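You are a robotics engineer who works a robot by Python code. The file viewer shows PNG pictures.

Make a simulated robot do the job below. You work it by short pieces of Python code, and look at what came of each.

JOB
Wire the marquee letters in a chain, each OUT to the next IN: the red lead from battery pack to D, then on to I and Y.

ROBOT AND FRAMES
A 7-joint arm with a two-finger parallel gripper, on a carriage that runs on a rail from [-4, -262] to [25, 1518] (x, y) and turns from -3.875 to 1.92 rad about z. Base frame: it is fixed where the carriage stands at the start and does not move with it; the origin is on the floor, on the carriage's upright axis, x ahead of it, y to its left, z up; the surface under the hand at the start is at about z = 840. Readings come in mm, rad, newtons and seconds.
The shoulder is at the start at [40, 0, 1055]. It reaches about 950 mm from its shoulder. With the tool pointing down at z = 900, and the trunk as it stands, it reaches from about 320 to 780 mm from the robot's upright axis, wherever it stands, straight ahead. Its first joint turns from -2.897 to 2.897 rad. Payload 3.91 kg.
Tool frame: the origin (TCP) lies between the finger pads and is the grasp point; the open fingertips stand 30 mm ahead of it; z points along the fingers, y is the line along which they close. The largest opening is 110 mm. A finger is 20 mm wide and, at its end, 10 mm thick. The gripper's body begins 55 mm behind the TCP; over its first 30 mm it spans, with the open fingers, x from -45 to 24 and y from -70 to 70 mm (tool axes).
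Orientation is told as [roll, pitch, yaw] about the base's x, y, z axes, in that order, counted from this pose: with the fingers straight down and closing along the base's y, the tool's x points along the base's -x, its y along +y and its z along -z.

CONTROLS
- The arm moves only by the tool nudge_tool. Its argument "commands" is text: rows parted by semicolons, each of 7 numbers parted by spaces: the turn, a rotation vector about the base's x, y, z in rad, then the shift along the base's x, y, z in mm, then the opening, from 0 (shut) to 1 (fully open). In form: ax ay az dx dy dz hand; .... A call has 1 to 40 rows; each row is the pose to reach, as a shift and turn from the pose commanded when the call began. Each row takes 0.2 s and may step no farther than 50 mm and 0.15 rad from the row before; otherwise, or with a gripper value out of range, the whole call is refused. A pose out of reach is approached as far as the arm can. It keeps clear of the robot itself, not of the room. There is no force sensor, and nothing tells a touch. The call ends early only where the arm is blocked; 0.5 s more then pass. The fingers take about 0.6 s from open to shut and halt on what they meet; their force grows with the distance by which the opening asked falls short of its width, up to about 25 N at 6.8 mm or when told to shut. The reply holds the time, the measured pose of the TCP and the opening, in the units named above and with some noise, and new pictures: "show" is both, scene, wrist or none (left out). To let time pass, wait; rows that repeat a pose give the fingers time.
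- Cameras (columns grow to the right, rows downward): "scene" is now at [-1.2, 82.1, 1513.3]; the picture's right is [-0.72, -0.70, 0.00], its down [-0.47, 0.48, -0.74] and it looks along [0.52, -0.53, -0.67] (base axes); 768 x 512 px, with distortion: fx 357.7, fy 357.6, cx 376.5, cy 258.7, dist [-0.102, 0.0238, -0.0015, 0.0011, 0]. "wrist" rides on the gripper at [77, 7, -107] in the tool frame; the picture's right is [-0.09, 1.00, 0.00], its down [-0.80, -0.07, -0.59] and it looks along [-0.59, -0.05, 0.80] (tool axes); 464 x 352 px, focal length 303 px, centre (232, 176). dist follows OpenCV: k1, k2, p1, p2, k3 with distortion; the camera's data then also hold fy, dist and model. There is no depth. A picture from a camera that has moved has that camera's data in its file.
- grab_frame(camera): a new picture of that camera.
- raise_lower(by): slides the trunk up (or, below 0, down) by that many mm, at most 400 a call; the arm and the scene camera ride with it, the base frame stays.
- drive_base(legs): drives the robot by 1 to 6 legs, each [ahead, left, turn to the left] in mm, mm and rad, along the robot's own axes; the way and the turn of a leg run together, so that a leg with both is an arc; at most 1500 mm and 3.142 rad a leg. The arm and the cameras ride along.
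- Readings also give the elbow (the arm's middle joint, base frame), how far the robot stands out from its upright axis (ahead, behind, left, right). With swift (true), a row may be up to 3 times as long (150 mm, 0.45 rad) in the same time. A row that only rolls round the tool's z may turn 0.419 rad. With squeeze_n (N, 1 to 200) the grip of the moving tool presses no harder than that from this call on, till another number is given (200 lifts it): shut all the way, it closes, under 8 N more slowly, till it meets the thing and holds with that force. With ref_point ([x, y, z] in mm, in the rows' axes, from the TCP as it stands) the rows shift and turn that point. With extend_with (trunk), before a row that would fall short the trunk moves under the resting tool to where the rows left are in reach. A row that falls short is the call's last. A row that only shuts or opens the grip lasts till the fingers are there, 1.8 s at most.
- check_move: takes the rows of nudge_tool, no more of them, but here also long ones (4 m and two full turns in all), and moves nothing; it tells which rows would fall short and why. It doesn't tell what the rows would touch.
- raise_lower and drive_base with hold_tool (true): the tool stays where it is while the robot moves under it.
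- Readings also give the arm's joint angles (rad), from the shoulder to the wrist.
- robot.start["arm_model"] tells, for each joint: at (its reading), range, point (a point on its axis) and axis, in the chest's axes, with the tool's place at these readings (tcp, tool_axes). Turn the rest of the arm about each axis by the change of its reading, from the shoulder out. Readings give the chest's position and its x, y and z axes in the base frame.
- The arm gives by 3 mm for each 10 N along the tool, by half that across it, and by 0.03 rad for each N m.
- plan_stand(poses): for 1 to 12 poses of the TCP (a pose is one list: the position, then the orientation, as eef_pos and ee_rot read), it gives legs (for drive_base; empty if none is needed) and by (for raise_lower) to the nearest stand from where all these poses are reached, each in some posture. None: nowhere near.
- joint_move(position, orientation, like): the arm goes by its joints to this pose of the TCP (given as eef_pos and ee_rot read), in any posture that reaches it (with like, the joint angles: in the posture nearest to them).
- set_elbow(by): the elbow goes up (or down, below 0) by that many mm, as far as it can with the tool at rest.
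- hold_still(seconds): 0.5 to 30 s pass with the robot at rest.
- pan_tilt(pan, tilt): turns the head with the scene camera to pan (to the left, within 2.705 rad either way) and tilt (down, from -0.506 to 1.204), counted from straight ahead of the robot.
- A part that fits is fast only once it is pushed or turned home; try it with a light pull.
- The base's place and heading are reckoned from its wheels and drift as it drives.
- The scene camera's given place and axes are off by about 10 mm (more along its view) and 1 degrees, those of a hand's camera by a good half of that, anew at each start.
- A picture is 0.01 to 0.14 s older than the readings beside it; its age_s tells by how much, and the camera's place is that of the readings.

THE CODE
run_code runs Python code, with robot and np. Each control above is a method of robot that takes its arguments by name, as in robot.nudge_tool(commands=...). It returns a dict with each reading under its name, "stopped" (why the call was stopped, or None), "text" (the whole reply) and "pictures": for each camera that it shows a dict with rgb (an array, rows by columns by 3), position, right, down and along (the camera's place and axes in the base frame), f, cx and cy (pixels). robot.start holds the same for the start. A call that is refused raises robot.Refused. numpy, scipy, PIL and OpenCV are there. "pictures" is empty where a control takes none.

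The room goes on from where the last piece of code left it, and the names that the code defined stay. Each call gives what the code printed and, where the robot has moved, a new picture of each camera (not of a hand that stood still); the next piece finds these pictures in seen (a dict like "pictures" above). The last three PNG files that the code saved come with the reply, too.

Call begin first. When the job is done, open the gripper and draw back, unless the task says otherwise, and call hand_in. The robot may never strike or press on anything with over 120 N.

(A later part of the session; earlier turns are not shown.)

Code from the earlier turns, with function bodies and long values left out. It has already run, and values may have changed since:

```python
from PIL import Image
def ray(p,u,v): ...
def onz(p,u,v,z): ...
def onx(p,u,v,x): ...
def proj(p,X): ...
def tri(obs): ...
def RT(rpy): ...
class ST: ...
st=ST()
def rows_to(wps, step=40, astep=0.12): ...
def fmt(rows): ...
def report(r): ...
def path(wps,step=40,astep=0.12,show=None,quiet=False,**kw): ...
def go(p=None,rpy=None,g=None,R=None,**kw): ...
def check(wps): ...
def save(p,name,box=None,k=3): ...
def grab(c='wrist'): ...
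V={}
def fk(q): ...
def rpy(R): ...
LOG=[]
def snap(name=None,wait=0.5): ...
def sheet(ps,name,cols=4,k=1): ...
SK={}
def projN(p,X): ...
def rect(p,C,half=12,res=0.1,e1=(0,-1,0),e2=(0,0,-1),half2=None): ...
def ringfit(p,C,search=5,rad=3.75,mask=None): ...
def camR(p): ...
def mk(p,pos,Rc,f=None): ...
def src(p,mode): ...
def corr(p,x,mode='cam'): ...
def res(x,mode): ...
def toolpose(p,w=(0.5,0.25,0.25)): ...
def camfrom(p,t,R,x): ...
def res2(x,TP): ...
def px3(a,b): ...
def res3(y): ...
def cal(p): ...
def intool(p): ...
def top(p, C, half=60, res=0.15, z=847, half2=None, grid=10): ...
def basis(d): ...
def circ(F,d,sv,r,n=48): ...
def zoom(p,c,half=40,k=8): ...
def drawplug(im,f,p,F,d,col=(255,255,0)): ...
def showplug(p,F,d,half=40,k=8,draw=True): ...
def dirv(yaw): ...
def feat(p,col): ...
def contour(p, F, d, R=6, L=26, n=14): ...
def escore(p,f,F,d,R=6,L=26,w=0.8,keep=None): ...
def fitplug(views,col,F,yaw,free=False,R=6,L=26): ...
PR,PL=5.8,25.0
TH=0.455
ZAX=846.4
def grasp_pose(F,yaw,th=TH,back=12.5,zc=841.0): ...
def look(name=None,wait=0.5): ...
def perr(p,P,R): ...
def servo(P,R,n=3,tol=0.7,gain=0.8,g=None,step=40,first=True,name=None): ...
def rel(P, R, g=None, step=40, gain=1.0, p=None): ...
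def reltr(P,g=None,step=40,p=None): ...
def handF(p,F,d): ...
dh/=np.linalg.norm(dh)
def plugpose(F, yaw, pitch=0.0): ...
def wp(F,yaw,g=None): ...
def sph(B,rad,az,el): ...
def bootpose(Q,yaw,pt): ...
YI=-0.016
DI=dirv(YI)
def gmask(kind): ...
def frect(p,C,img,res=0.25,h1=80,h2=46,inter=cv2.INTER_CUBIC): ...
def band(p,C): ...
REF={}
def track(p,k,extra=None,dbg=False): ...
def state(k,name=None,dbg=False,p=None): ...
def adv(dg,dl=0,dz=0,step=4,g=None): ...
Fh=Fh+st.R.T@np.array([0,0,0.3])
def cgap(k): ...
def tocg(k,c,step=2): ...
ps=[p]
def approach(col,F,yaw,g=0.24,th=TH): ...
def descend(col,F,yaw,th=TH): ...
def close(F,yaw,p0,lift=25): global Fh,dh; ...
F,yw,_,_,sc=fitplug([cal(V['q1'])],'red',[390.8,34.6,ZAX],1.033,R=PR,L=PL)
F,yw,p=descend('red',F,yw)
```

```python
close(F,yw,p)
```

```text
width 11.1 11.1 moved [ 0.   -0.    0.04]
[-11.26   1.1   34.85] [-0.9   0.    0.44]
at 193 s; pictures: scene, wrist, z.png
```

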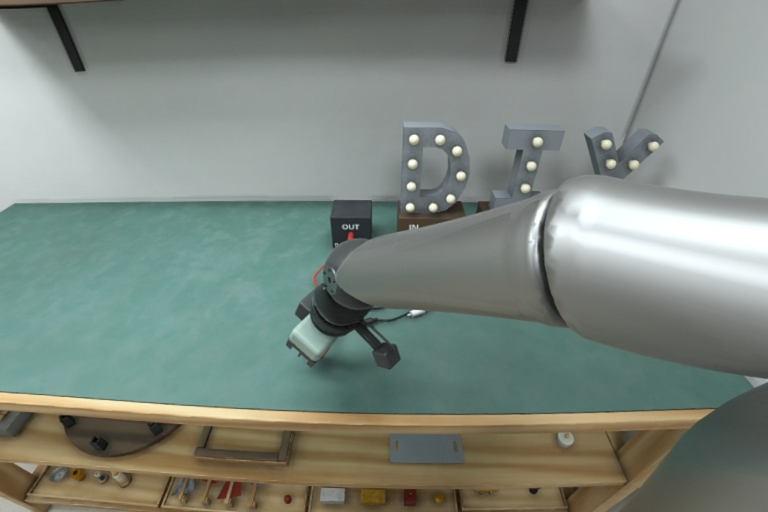

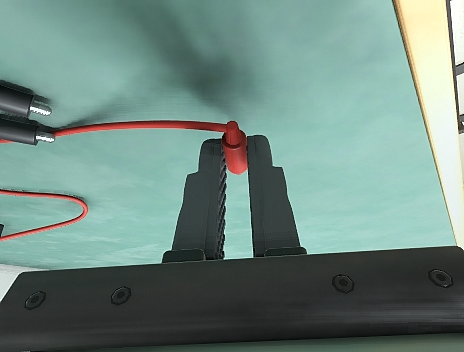

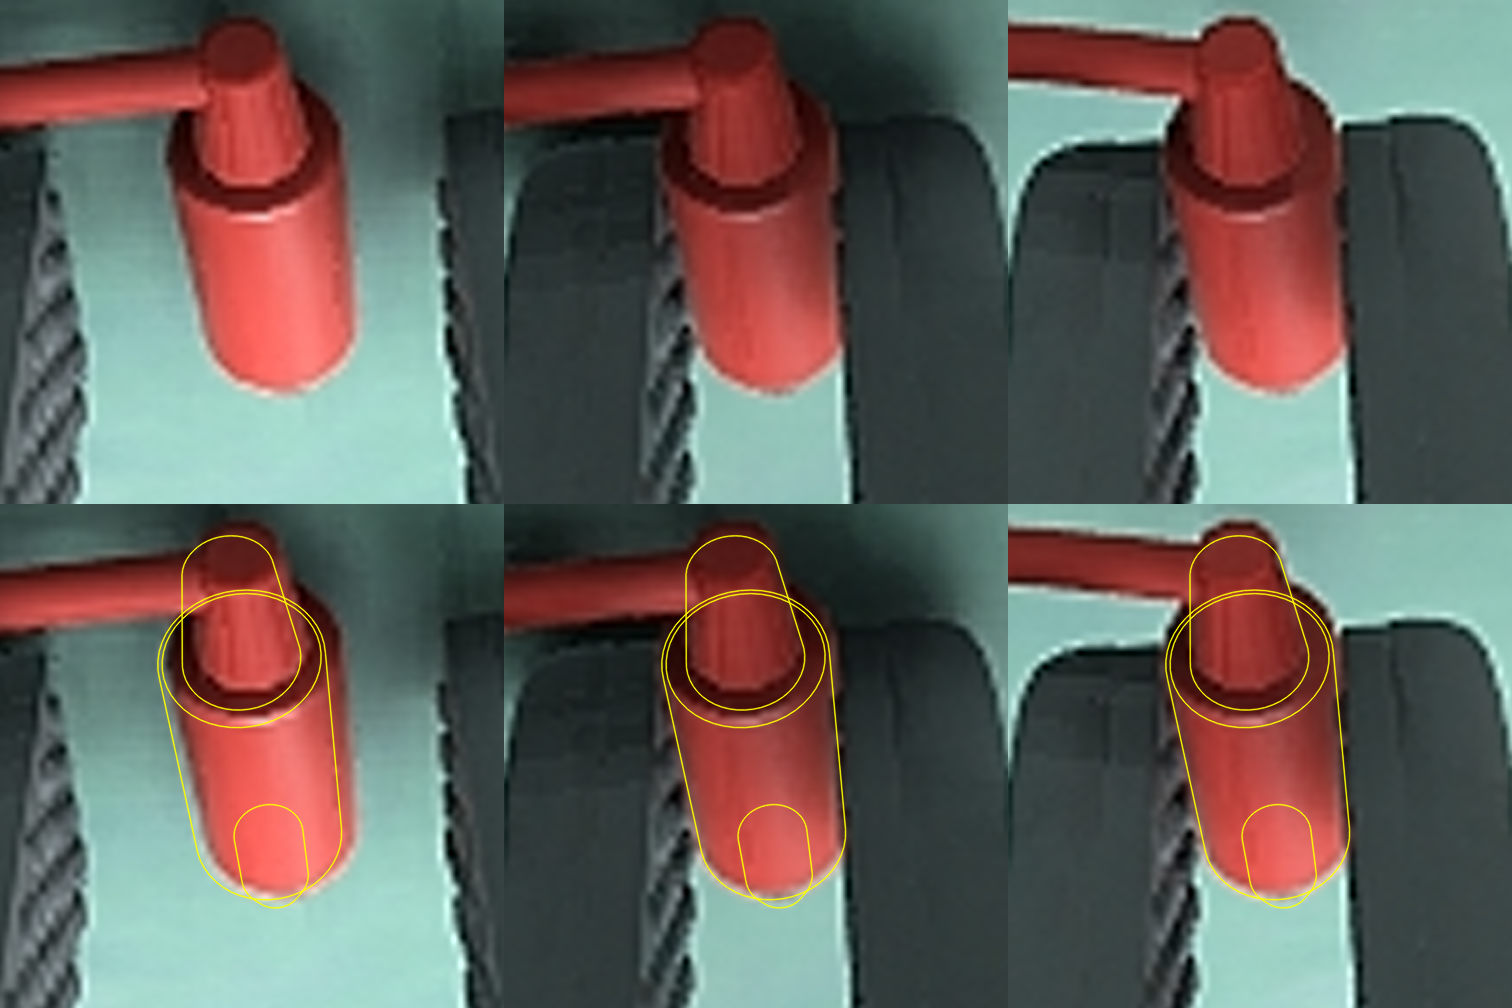

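```python
def shiftF(px,pu=0):
    global Fh
    up=np.array([dh[2]*-1,0,dh[0]])  # up, in tool axes
    m=px*0.52; Fh=Fh+up*m*0.6+dh*m*0.96+np.array([0,pu*0.52,0])
shiftF(-1.6);print(Fh)
path([wp([430,120,890],1.0),wp([480,290,890],0.9)],step=20,astep=0.08,show='scene')
path([wp([540,150,895],0.3),wp([590,-60,900],-0.1),wp([630,-150,895],-0.05),wp(SK['Di']-40*DI,YI)],step=20,astep=0.08)
p,gap,l,z=state('Di',dbg=True);print(ringfit(p,SK['Di'],3)[1:],SK['Di'])
sheet([showplug(intool(q),Fh,dh,36,7,dr) for dr in (False,True) for q in (V['lift'],p)],'z.png',2)
```

```text
[-10.32   0.    34.95]
t 196.8 pos [465.6, 268.1, 916.4] rot [0.0, -0.459, 0.896] w 11.1 stopped None | cmd [464.62 270.62 916.75] | q [-1.325, 0.613, -0.724, 1.431, 0.613, 0.827, -0.436]
t 202.5 pos [631.7, -164.2, 909.0] rot [0.002, -0.459, -0.022] w 11.1 stopped None | cmd [ 632.46 -162.79  906.72] | q [-0.857, 0.552, -0.993, 1.684, 0.654, 0.742, -0.333]
gap 41.12  tip lat -1.36 up 1.47 | trk [-0.02 -0.07] 0.94 | yaw -7 pitch -0 | cmdgap 40.00 w 11.1
(0.8003124594688416, array([ 697.2 , -164.12,  879.86])) [ 697.2  -163.82  879.96]
at 203 s; pictures: scene, wrist, trk.png, z.png
```

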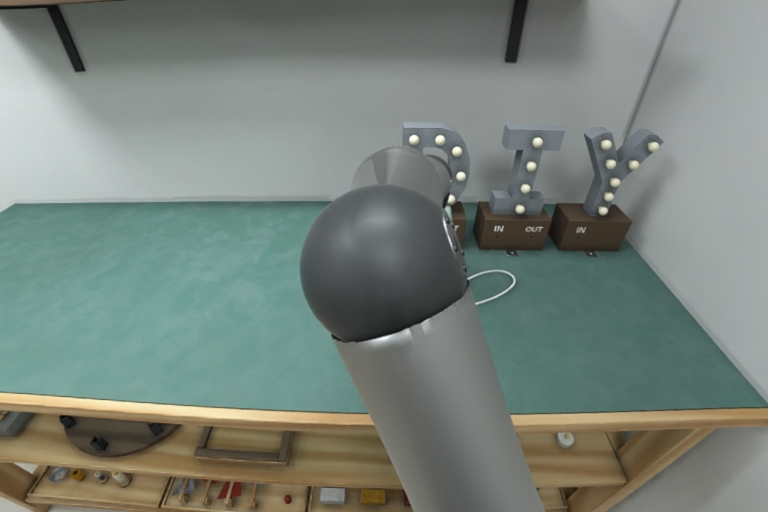

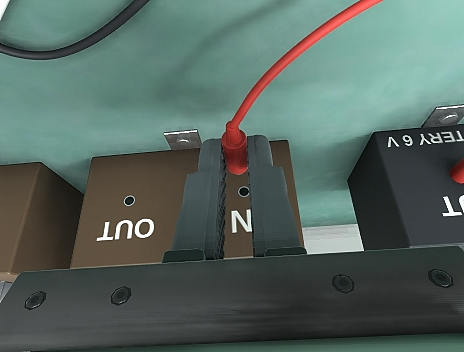

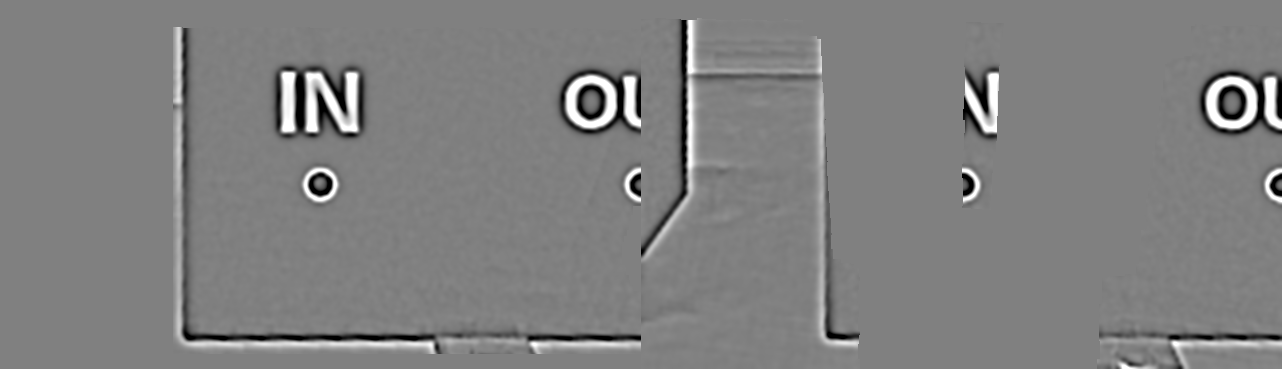

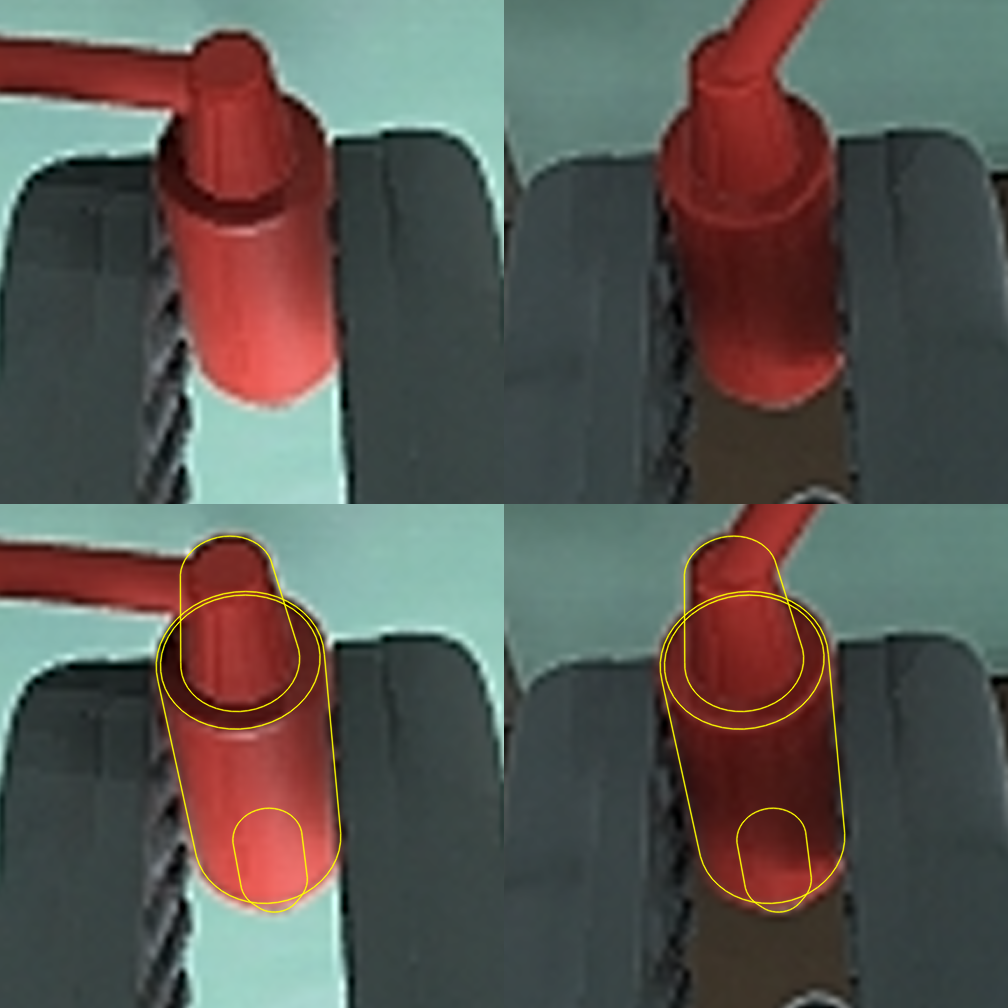

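```python
_,A_,B_=frect(cal(V['k1']),SK['Di'],V['k1']['rgb'])
for k in REF: REF[k]=(REF[k][0],REF[k][1]&(np.abs(A_)<48))
def align(k,p=None):
    p,gap,l,z=state(k,p=p)
    adv(gap-26,-l,-z);p,gap,l,z=state(k);print('   ring',ringfit(p,SK[k],3)[2]-SK[k])
    adv(gap-14.5,-l*0.8,-z*0.8);p,gap,l,z=state(k)
    for i in range(7):
        if abs(l)<0.55 and abs(z)<0.55 and gap<13: break
        adv(max(0,min(1.5,gap-11.5)),-l*0.7,-z*0.7);p,gap,l,z=state(k)
    Image.fromarray(zoom(p,(236,172),45,8)[0]).save('z.png')
    return p,gap,l,z
p,gap,l,z=align('Di',p)
```

```text
gap 41.12  tip lat -1.10 up 1.44 | trk [-0.29 -0.04] 0.96 | yaw -7 pitch -0 | cmdgap 40.00 w 11.1
gap 25.55  tip lat -0.26 up -0.08 | trk [0.61 0.15] 0.94 | yaw -7 pitch -1 | cmdgap 24.88 w 11.1
   ring [0.  0.6 0.1]
gap 14.39  tip lat -0.84 up 0.49 | trk [ 0.2  -0.81] 0.93 | yaw -7 pitch -1 | cmdgap 13.83 w 11.1
gap 13.06  tip lat 0.20 up -0.79 | trk [-0.41  0.3 ] 0.92 | yaw -7 pitch -0 | cmdgap 12.33 w 11.1
gap 11.83  tip lat 0.31 up -0.26 | trk [ 0.09 -0.89] 0.94 | yaw -7 pitch -2 | cmdgap 10.83 w 11.1
at 208 s; pictures: scene, wrist, z.png
```

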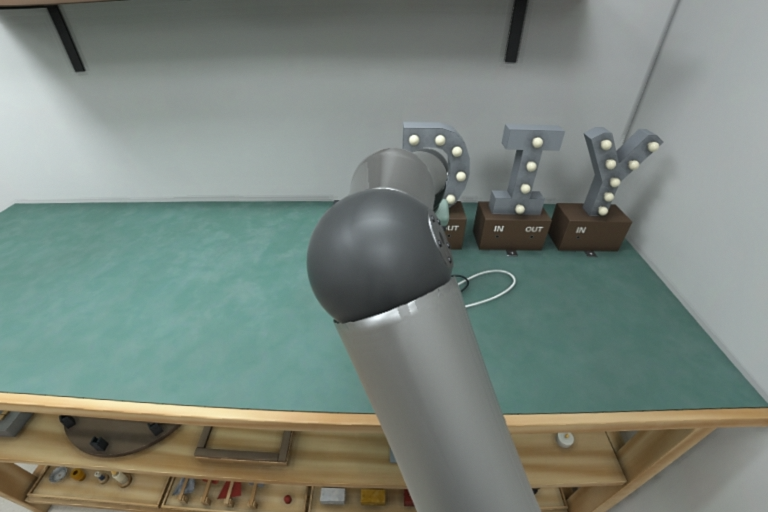

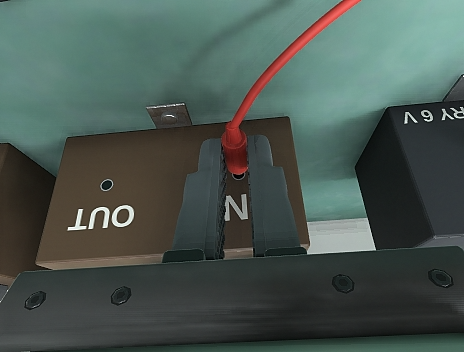

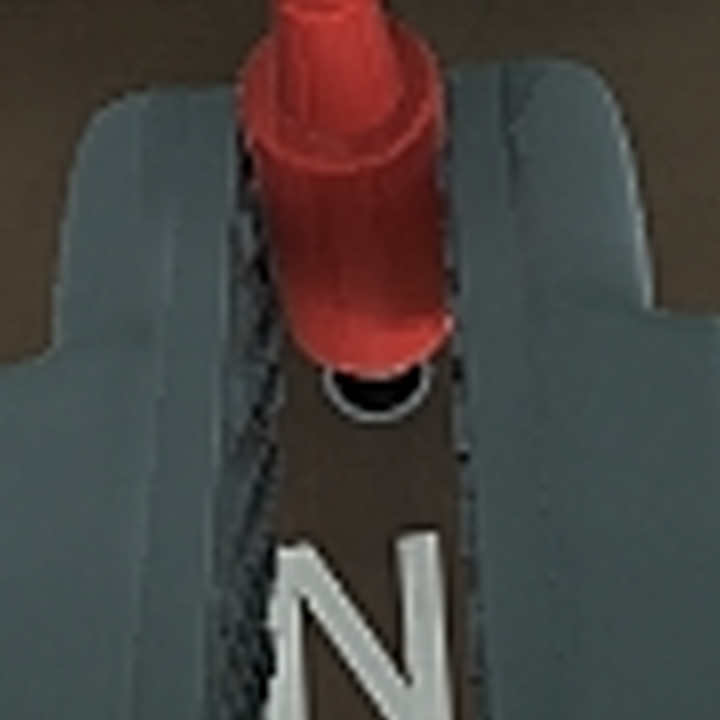

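```python
def push(k,p,l,z):
    ps=[p]
    for c in [8,5.3,2.3,-0.7,-3,-5,-6.5,-8]:
        corr_=0.4 if c>4 else 0
        adv(cgap(k)-c,-l*corr_,-z*corr_,step=1.5);p,gap,l,z=state(k);ps.append(p)
        if gap>6.5 and gap-c>3.8: print('NOT ENTERING');break
        if gap-c>7.0: break
    sheet([zoom(q,(236,168),48,4)[0] for q in ps],'z.png',5)
    return p,gap
p,gap=push('Di',p,l,z)
```

```text
gap 8.45  tip lat -0.01 up -0.71 | trk [0.6  0.25] 0.91 | yaw -6 pitch -2 | cmdgap 8.00 w 11.1
gap 8.15  tip lat -0.00 up -0.15 | trk [-0.09 -0.82] 0.93 | yaw -8 pitch -5 | cmdgap 5.30 w 11.1
gap 5.58  tip lat -0.03 up -0.57 | trk [-0.23  0.13] 0.90 | yaw -8 pitch -11 | cmdgap 2.30 w 11.1
gap 4.44  tip lat -0.02 up -0.55 | trk [ 0.21 -0.07] 0.91 | yaw -7 pitch -13 | cmdgap -0.70 w 11.1
gap 0.52  tip lat -0.01 up -0.76 | trk [ 0.71 -0.02] 0.89 | yaw -6 pitch -12 | cmdgap -3.00 w 11.1
gap -0.34  tip lat -0.02 up -0.91 | trk [-0.15  0.41] 0.86 | yaw -7 pitch -16 | cmdgap -5.00 w 11.1
gap -0.18  tip lat 0.02 up -0.78 | trk [0.03 0.36] 0.87 | yaw -7 pitch -19 | cmdgap -6.50 w 11.1
!! STOP/ERR 8.123436012134984 time_s: 216.2
eef_pos: [672.8, -163.8, 907.8]
ee_rot: [0.001, -0.437, -0.024]
gripper_width: 11.1
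joint angles: [-0.733, 0.656, -0.932, 1.503, 0.681, 0.836, -0.314]
elbow: [241.1, -87.7, 1170.9]
joints allow a turn about the tool's z of: [3.491, -3.84]
trunk travel left (down, up): [-330.0, 260.0]
robot x, y, heading: [-2.6, -232.2, 0.001]
stands out: [699.0, 209.0, 1962.0, 242.0]
chest position: [-3.5, -233.1, 885.6]
chest axes: [[1.0, 0.0016, 0.0013], [-0.0016, 1.0, 0.0001], [-0.0013, -0.0001, 1.0]]
head pan, tilt: [-0.002, 0.681]
Traceback (most recent call last):
  File "code46", line 6, in push
    adv(cgap(k)-c,-l*corr_,-z*corr_,step=1.5);p,gap,l,z=state(k);ps.append(p)
    ~~~^^^^^^^^^^^^^^^^^^^^^^^^^^^^^^^^^^^^^^
  File "code35", line 52, in adv
    def adv(dg,dl=0,dz=0,step=4,g=None): go(st.p+dg*DI+dl*LAT+[0,0,dz],quiet=True,step=step,g=g)
                                         ~~^^^^^^^^^^^^^^^^^^^^^^^^^^^^^^^^^^^^^^^^^^^^^^^^^^^^^
  File "code3", line 43, in go
    return path([(p,R,g)],**kw)
  File "code3", line 38, in path
    raise RuntimeError('stopped')
RuntimeError: stopped
at 216 s; pictures: scene, wrist
```

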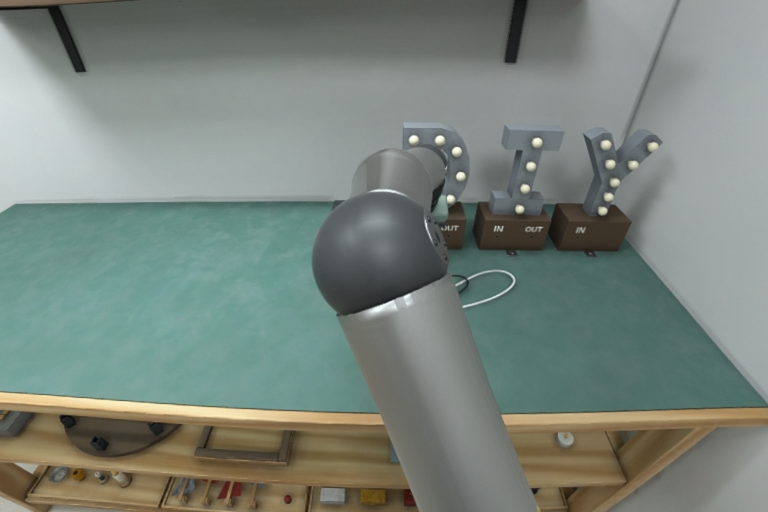

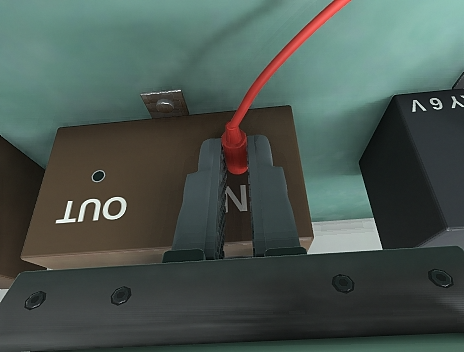

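```python
st.p=LOG[-1]['cmdp']+1.5*DI; st.R=LOG[-1]['cmdR'].copy()
def path(wps,step=40,astep=0.12,show=None,quiet=False,**kw):
    rows=rows_to(wps,step,astep)
    while rows:
        ch,rows=rows[:40],rows[40:]
        a=dict(commands=fmt(ch),**kw)
        if show and not rows: a['show']=show
        r=robot.nudge_tool(**a)
        st.p,st.R,st.g=ch[-1]; st.last=r
        err=np.linalg.norm(np.array(r['eef_pos'])-st.p)
        if r['stopped'] or err>11 or 'out of reach' in r['text']:
            print('!! STOP/ERR',err,r['text'])
            if r['stopped'] or 'out of reach' in r['text']: st.p=np.array(r['eef_pos'],float); st.R=RT(r['ee_rot'])
            raise RuntimeError('stopped')
    if not quiet: report(r)
    return r
def finish(k):
    ps=[]
    tocg(k,1.2);p,gap,l,z=state(k);ps.append(p)
    tocg(k,-6.0);p,gap,l,z=state(k);ps.append(p)
    tocg(k,-1.0);p,gap,l,z=state(k);ps.append(p)
    go(g=0.22,quiet=True);p=look();ps.append(p)
    go(st.p-12*DI+[0,0,25],step=8,quiet=True);p=look();ps.append(p)
    sheet([zoom(q,(236,165),48,4)[0] for q in ps],'z.png',5)
    go(st.p-40*DI+[0,0,40],step=20,g=0.6)
finish('Di')
```

```text
gap 0.24  tip lat 0.01 up -0.37 | trk [-0.42  0.02] 0.91 | yaw -3 pitch 3 | cmdgap 1.20 w 11.1
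gap 0.32  tip lat 0.01 up -0.37 | trk [0.36 0.18] 0.90 | yaw -1 pitch -16 | cmdgap -6.00 w 11.1
gap -0.12  tip lat -0.00 up -0.69 | trk [0.03 1.21] 0.89 | yaw -1 pitch -2 | cmdgap -1.00 w 11.1
t 224.5 pos [621.1, -162.5, 973.8] rot [0.0, -0.459, -0.015] w 66.6 stopped None | cmd [ 621.49 -160.98  970.94] | q [-0.92, 0.475, -1.07, 1.607, 0.541, 0.871, -0.251]
at 224 s; pictures: scene, wrist, z.png
```

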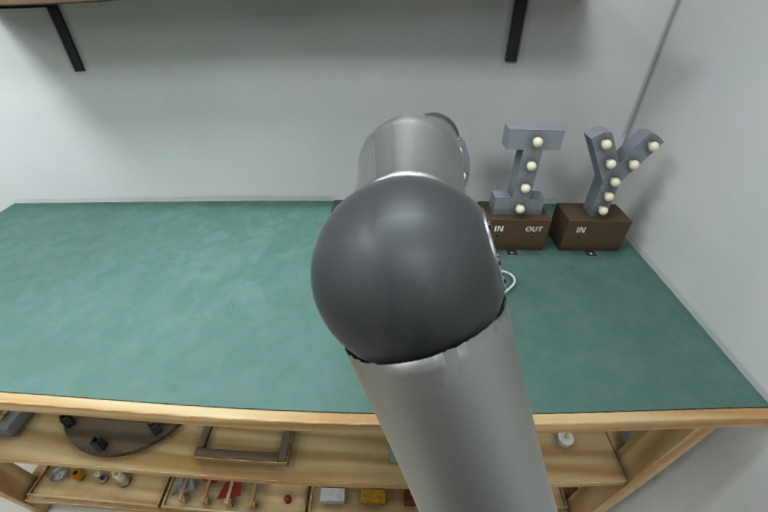

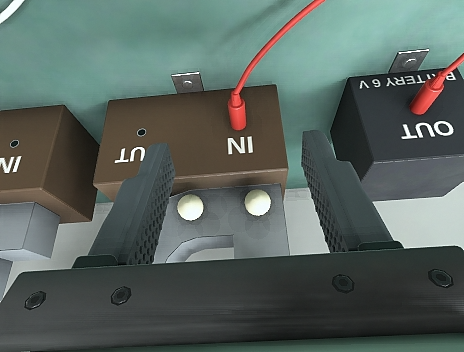

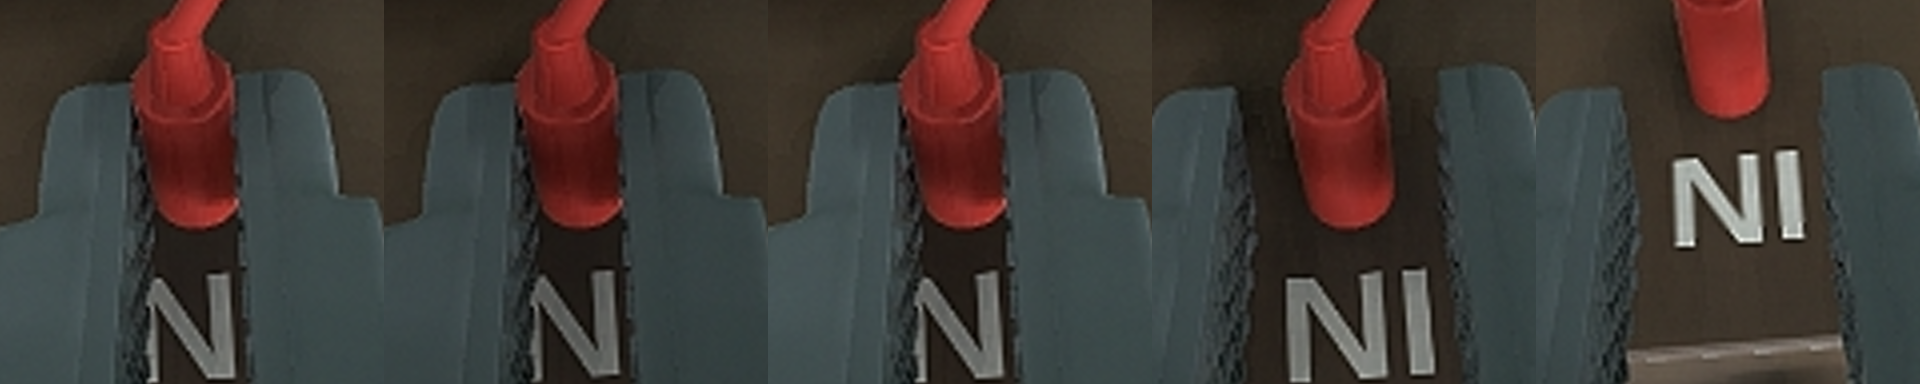

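```python
go([560,-130,1060],[0,0.25,0],g=1.0,quiet=True);snap('o0')
go([540,-250,1040],[0,0.3,0],quiet=True);snap('o1')
go([520,-80,960],[0,0.1,0]);snap('o2')
sheet([top(cal(V[n]),(540,-130),260,0.55,843,half2=170,grid=50) for n in ['o0','o1']],'z.png',1)
```

```text
t 229.8 pos [515.7, -82.8, 962.6] rot [-0.003, 0.096, -0.002] w 110.1 stopped None | cmd [520. -80. 960.] | q [-0.993, 0.52, -1.021, 1.503, 0.438, 1.466, -0.054]
at 230 s; pictures: scene, wrist, z.png
```

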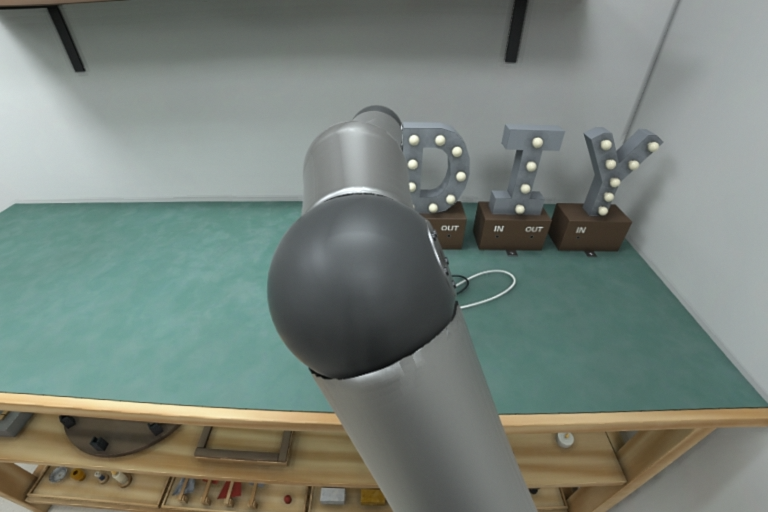

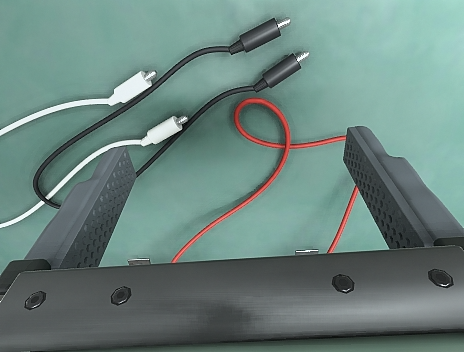

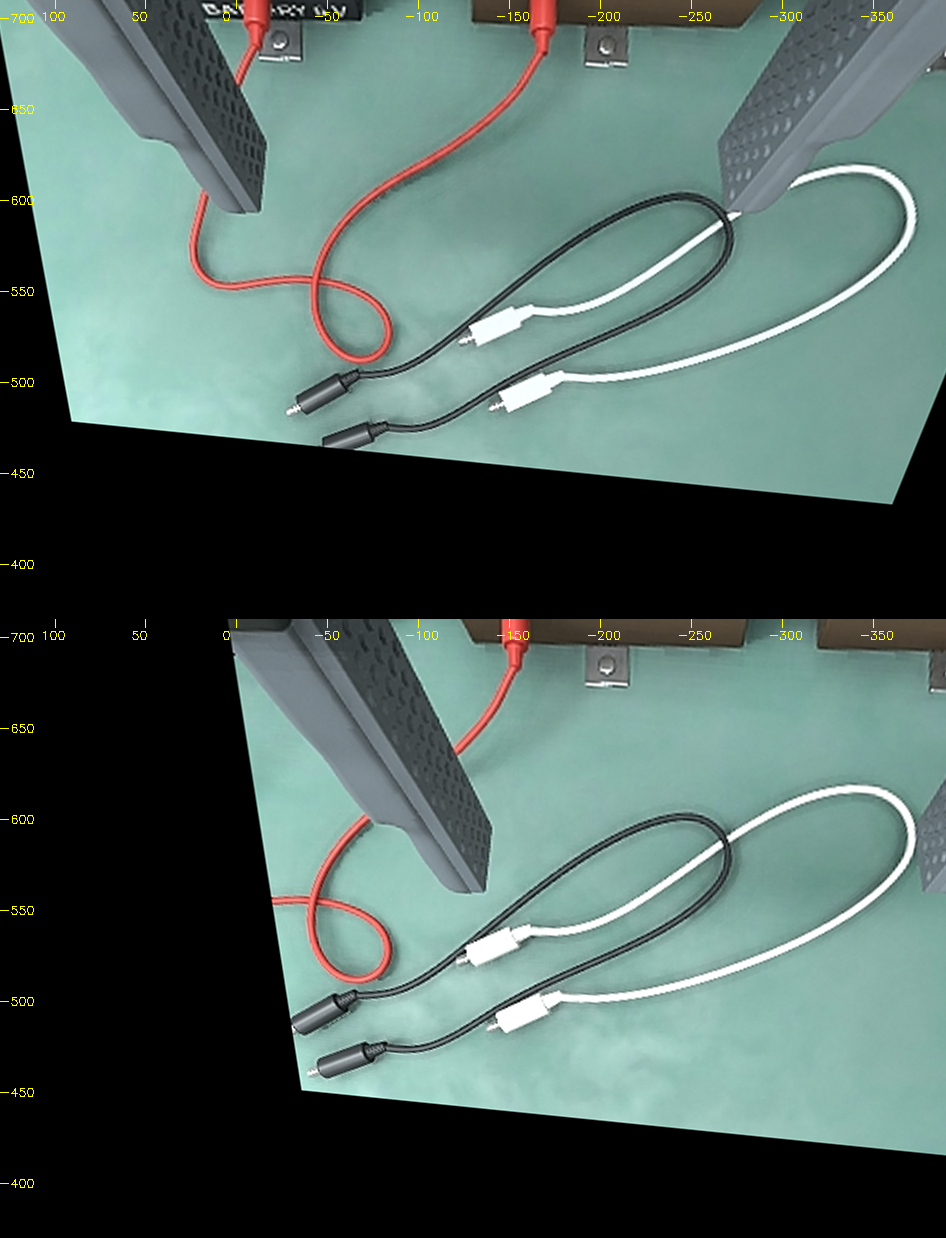

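```python
Rv=RT([0,0,1.57])
go([560,-200,950],[0,0,0.8],g=0.17,quiet=True,step=30)
go([598,-238,910],R=Rv,step=20)
p=look();rel([601,-238,890],Rv,step=10);p=look('cab')
Image.fromarray(top(p,(595,-245),50,0.12,842.3)).save('z.png');print(p['t'])
```

```text
t 233.9 pos [597.7, -238.5, 910.0] rot [0.0, -0.001, 1.574] w 18.2 stopped None | cmd [ 598. -238.  910.] | q [-0.414, 0.553, -0.641, 1.442, 0.339, 1.257, -1.833]
[ 600.49 -237.18  890.46]
at 236 s; pictures: scene, wrist, z.png
```

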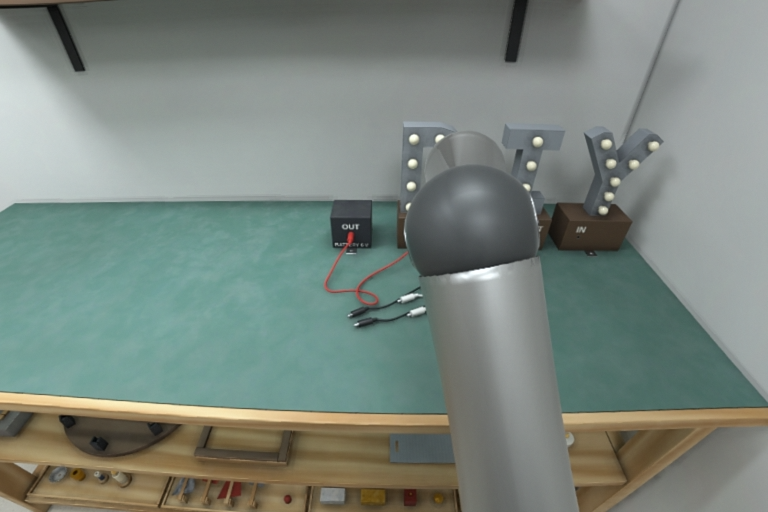

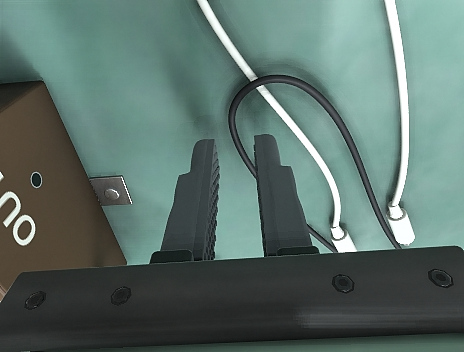

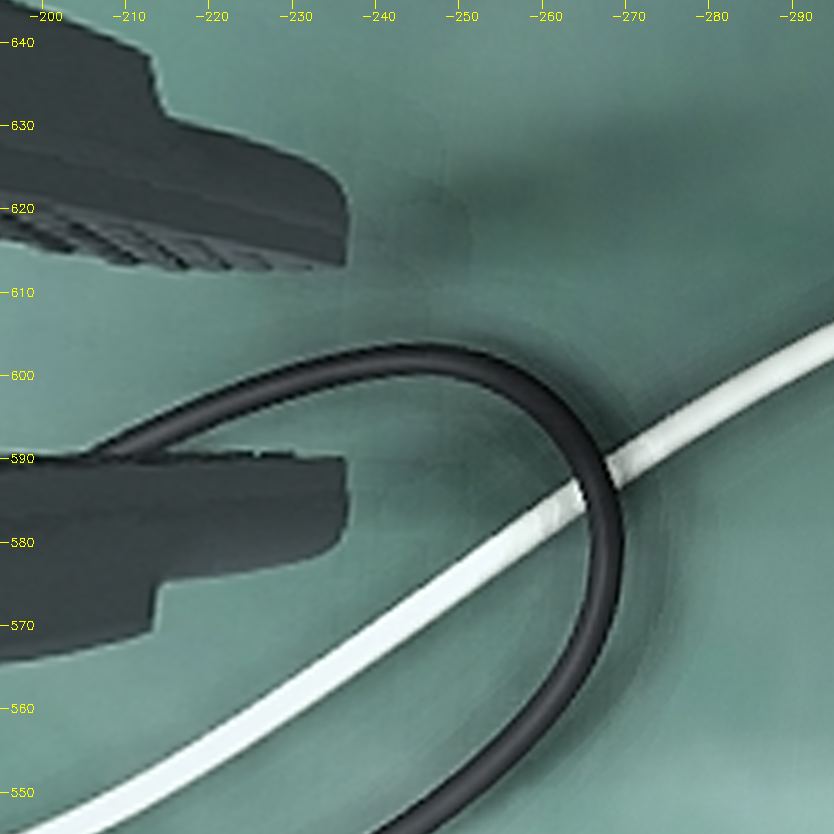

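```python
G=np.array([601,-236.5,871.2])
rel(G+[0,0,4],Rv,step=8,g=0.14);p=look();reltr(G,step=4)
for i in range(3):
    p=look();e,a=perr(p,G,Rv);print(e,a*1000)
    if abs(e[2])<0.6: break
    go(st.p+0.7*e,quiet=True)
p0=p
go(g=0.0,squeeze_n=12);p1=look()
go(st.p+[-5,8,50],step=10);p2=look()
sheet([p0,p1,p2],'z.png',3)
```

```text
[ 0.09  0.2  -0.85] [-0.99 -6.89  0.88]
[-0.97  0.11  0.04] [-1.07 -6.26  0.16]
t 240.0 pos [602.2, -236.1, 872.1] rot [0.006, 0.005, 1.571] w 2.9 stopped None | cmd [ 602.4  -235.77  870.28] | q [-0.421, 0.607, -0.641, 1.475, 0.37, 1.189, -1.843]
t 242.1 pos [596.7, -228.6, 920.8] rot [0.006, 0.005, 1.571] w 3.4 stopped None | cmd [ 597.4  -227.77  920.28] | q [-0.438, 0.548, -0.646, 1.419, 0.326, 1.29, -1.798]
at 243 s; pictures: scene, wrist, z.png
```

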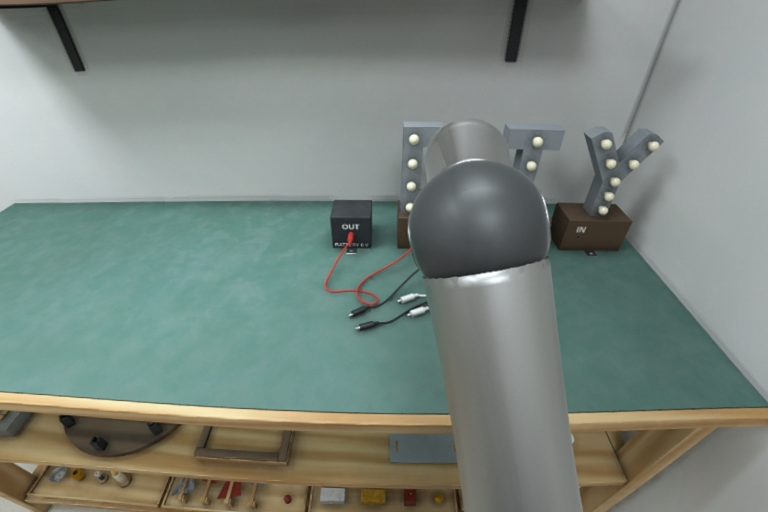

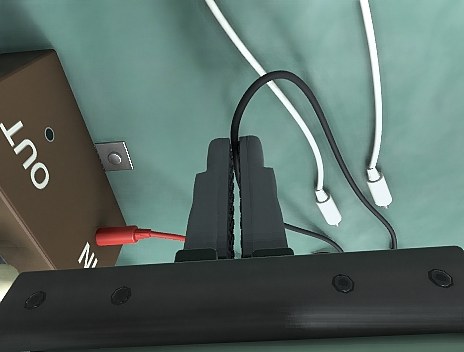

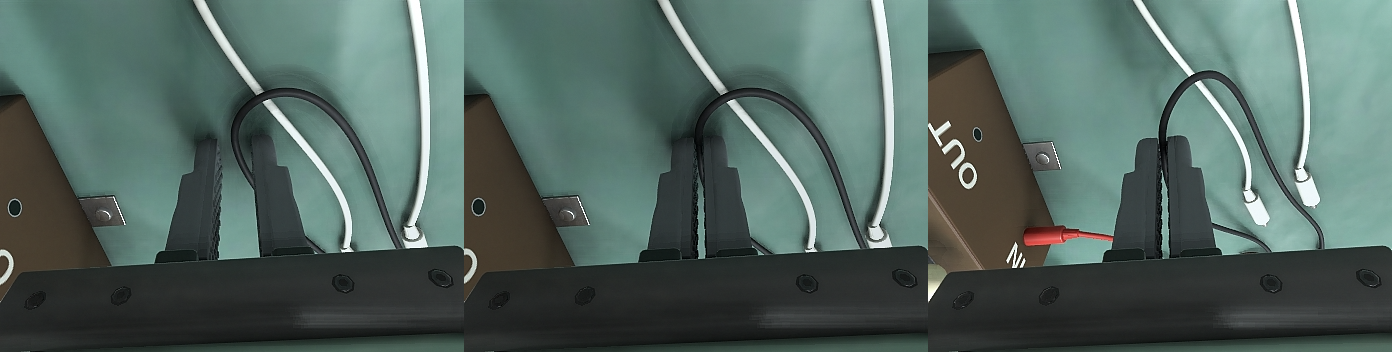

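```python
r=path([([555,-175,1015],Rv,None),([490,-175,1035],RT([0,0,1.45]),None),([420,-175,1010],RT([0,0,1.2]),None),([390,-240,975],RT([0,0,1.2]),None)],step=14,astep=0.06)
```

```text
t 249.1 pos [390.3, -239.6, 975.2] rot [-0.002, -0.001, 1.199] w 3.4 stopped None | cmd [ 390. -240.  975.] | q [-0.773, -0.131, -0.726, 2.011, -0.091, 1.23, -1.115]
at 249 s; pictures: scene, wrist
```

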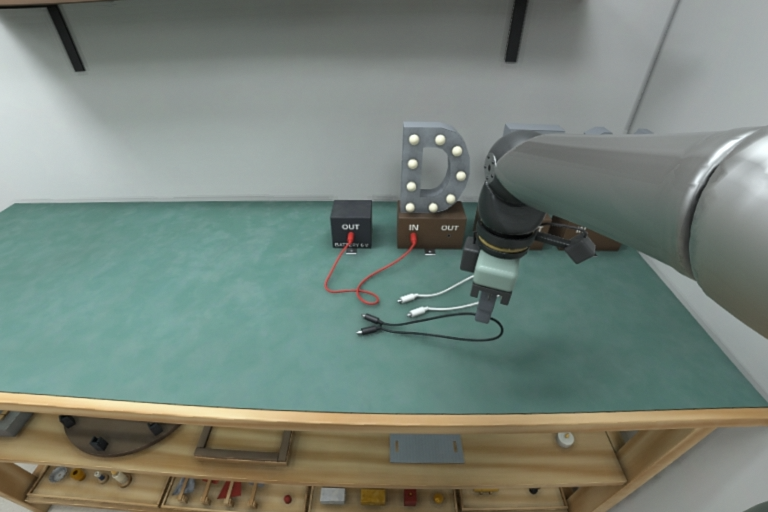

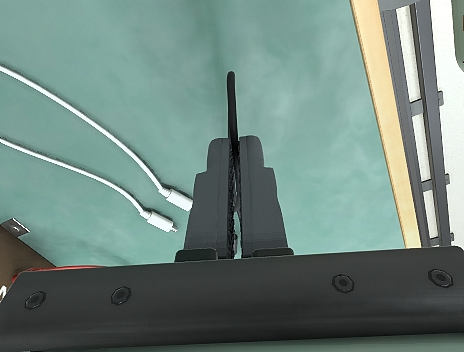

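```python
r=path([([385,-400,950],RT([0,0,1.35]),None)],step=14,astep=0.06);print(r['elbow'],r['stands out'])
r=path([([385,-520,935],RT([0,0,1.45]),None)],step=14,astep=0.06);print(r['elbow'],r['stands out'])
```

```text
t 253.1 pos [383.6, -400.3, 951.1] rot [-0.006, 0.001, 1.348] w 3.4 stopped None | cmd [ 385. -400.  950.] | q [-0.637, 0.005, -1.093, 1.981, 0.007, 1.152, -1.803]
[74.6, -246.1, 1262.6] [446.0, 209.0, 1962.0, 268.0]
t 255.5 pos [383.7, -520.8, 934.4] rot [0.0, 0.002, 1.452] w 3.4 stopped None | cmd [ 385. -520.  935.] | q [-0.194, 0.326, -1.08, 1.806, 0.309, 1.192, -2.429]
[178.6, -236.7, 1237.5] [444.0, 209.0, 1962.0, 391.0]
at 255 s; pictures: scene, wrist
```

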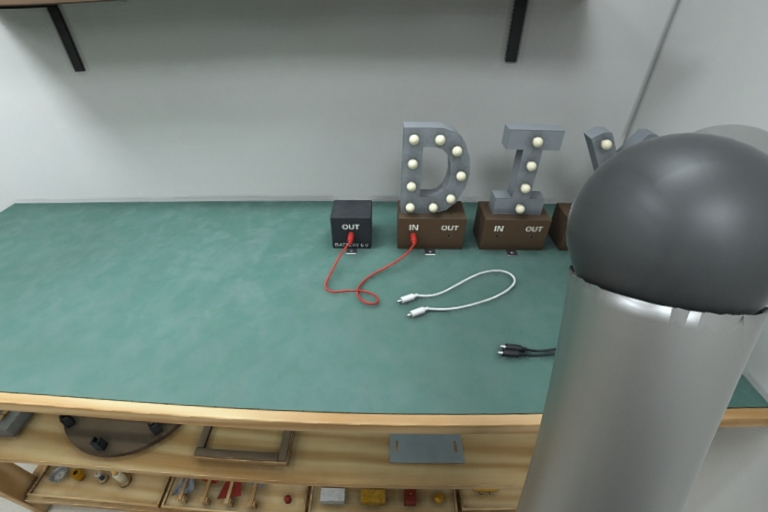

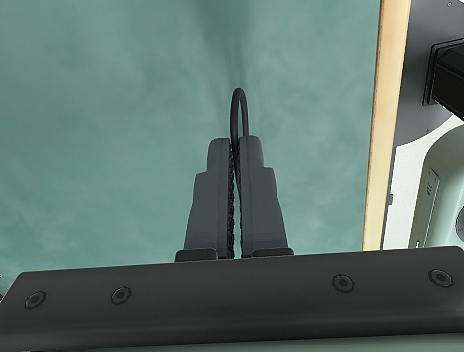

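```python
ims=[]
for P in [[410,-522,905],[440,-525,885],[470,-528,876]]:
    r=path([(P,RT([0,0,1.57]),None)],step=8,astep=0.06,show='both');ims.append(r['pictures']['scene']['rgb'][290:400,460:600])
sheet(ims,'z.png',3,4)
```

```text
t 256.8 pos [410.5, -522.5, 905.9] rot [0.001, 0.0, 1.564] w 3.4 stopped None | cmd [ 410. -522.  905.] | q [-0.131, 0.421, -1.011, 1.782, 0.387, 1.157, -2.564]
t 258.3 pos [438.9, -525.4, 885.7] rot [0.001, 0.0, 1.564] w 3.4 stopped None | cmd [ 440. -525.  885.] | q [-0.08, 0.501, -0.951, 1.726, 0.445, 1.148, -2.564]
t 259.5 pos [468.6, -527.7, 879.1] rot [0.002, 0.0, 1.564] w 3.4 stopped None | cmd [ 470. -528.  876.] | q [-0.042, 0.569, -0.906, 1.639, 0.478, 1.173, -2.541]
at 259 s; pictures: scene, wrist, z.png
```

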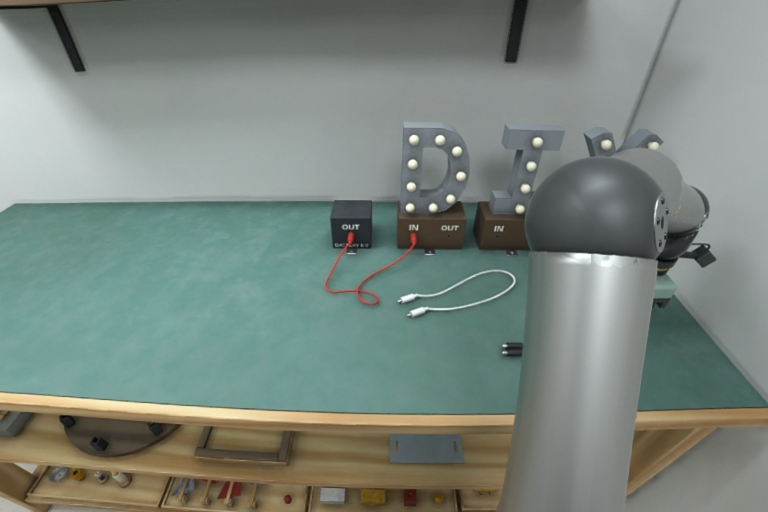

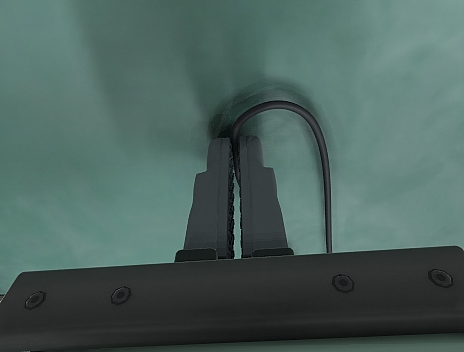

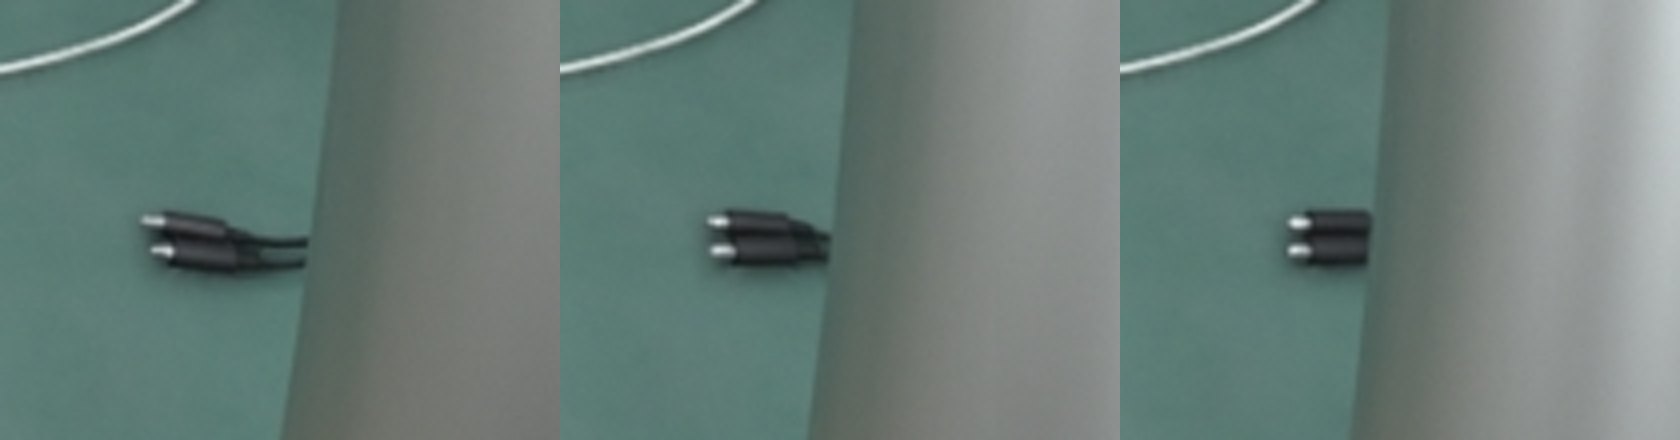

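```python
go(st.p+[0,0,-4],quiet=True)
go(g=0.2,squeeze_n=200,quiet=True)
go(st.p+[0,0,50],step=15,quiet=True)
go([450,-400,960],[0,0.1,0.3],g=0.8,step=25,astep=0.1);p=look('o3')
Image.fromarray(top(p,(430,-420),150,0.25,843,half2=90,grid=20)).save('z.png')
```

```text
t 264.9 pos [449.1, -401.8, 960.9] rot [0.001, 0.095, 0.296] w 87.9 stopped None | cmd [ 450. -400.  960.] | q [-0.667, 0.553, -1.433, 1.723, 0.471, 1.407, -1.145]
at 265 s; pictures: scene, wrist, z.png
```

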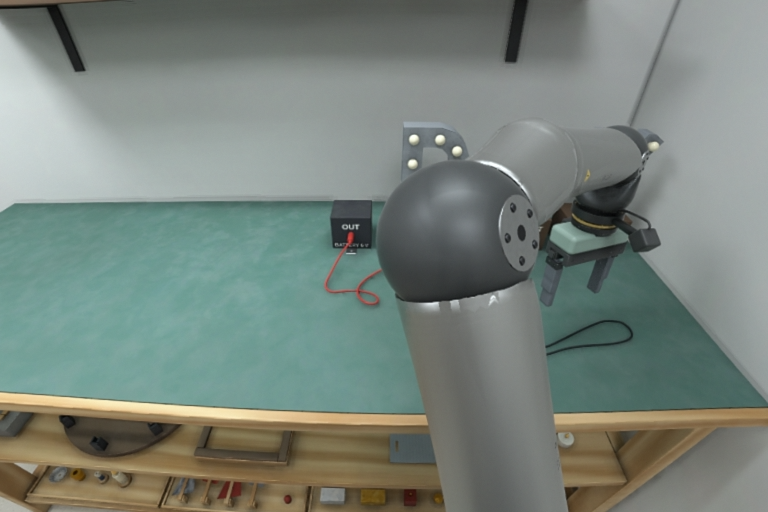

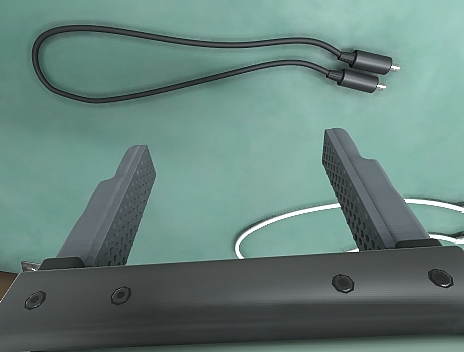

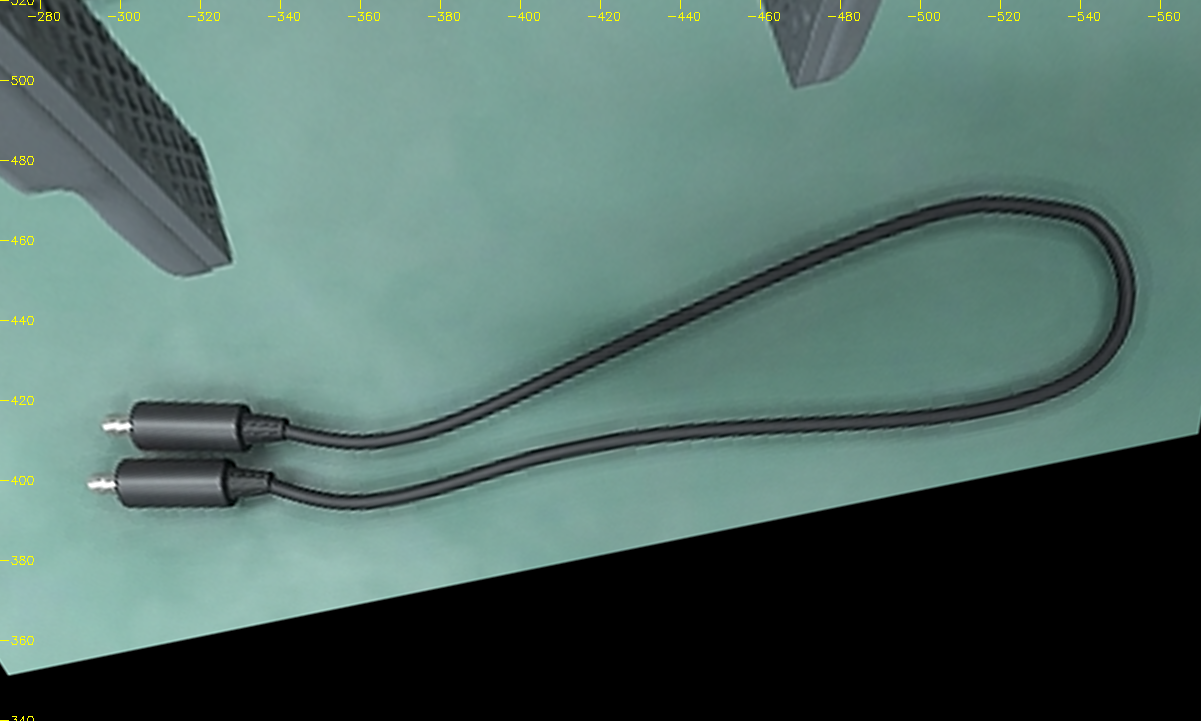

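```python
go([540,-150,940],[0,0.1,0.5],g=0.6,step=25,astep=0.1,quiet=True);p=look('o4')
Image.fromarray(top(p,(515,-150),55,0.12,ZAX)).save('z0.png')
r1=fitplug([p],'white',[524,-131,ZAX],2.04,R=PR,L=PL);r2=fitplug([p],'white',[489,-148,ZAX],2.04,R=PR,L=PL);print(r1,r2)
sheet([showplug(p,r[0],dirv(r[1]),45,6) for r in (r1,r2)],'z.png',2)
```

```text
(array([ 524.65, -130.38,  846.4 ]), np.float64(1.9883027012935095), np.float64(5.8), np.float64(25.0), np.float64(86.59121704101562)) (array([ 488.39, -146.76,  846.4 ]), np.float64(2.003306384963649), np.float64(5.8), np.float64(25.0), np.float64(81.17831420898438))
at 269 s; pictures: scene, wrist, z0.png, z.png
```

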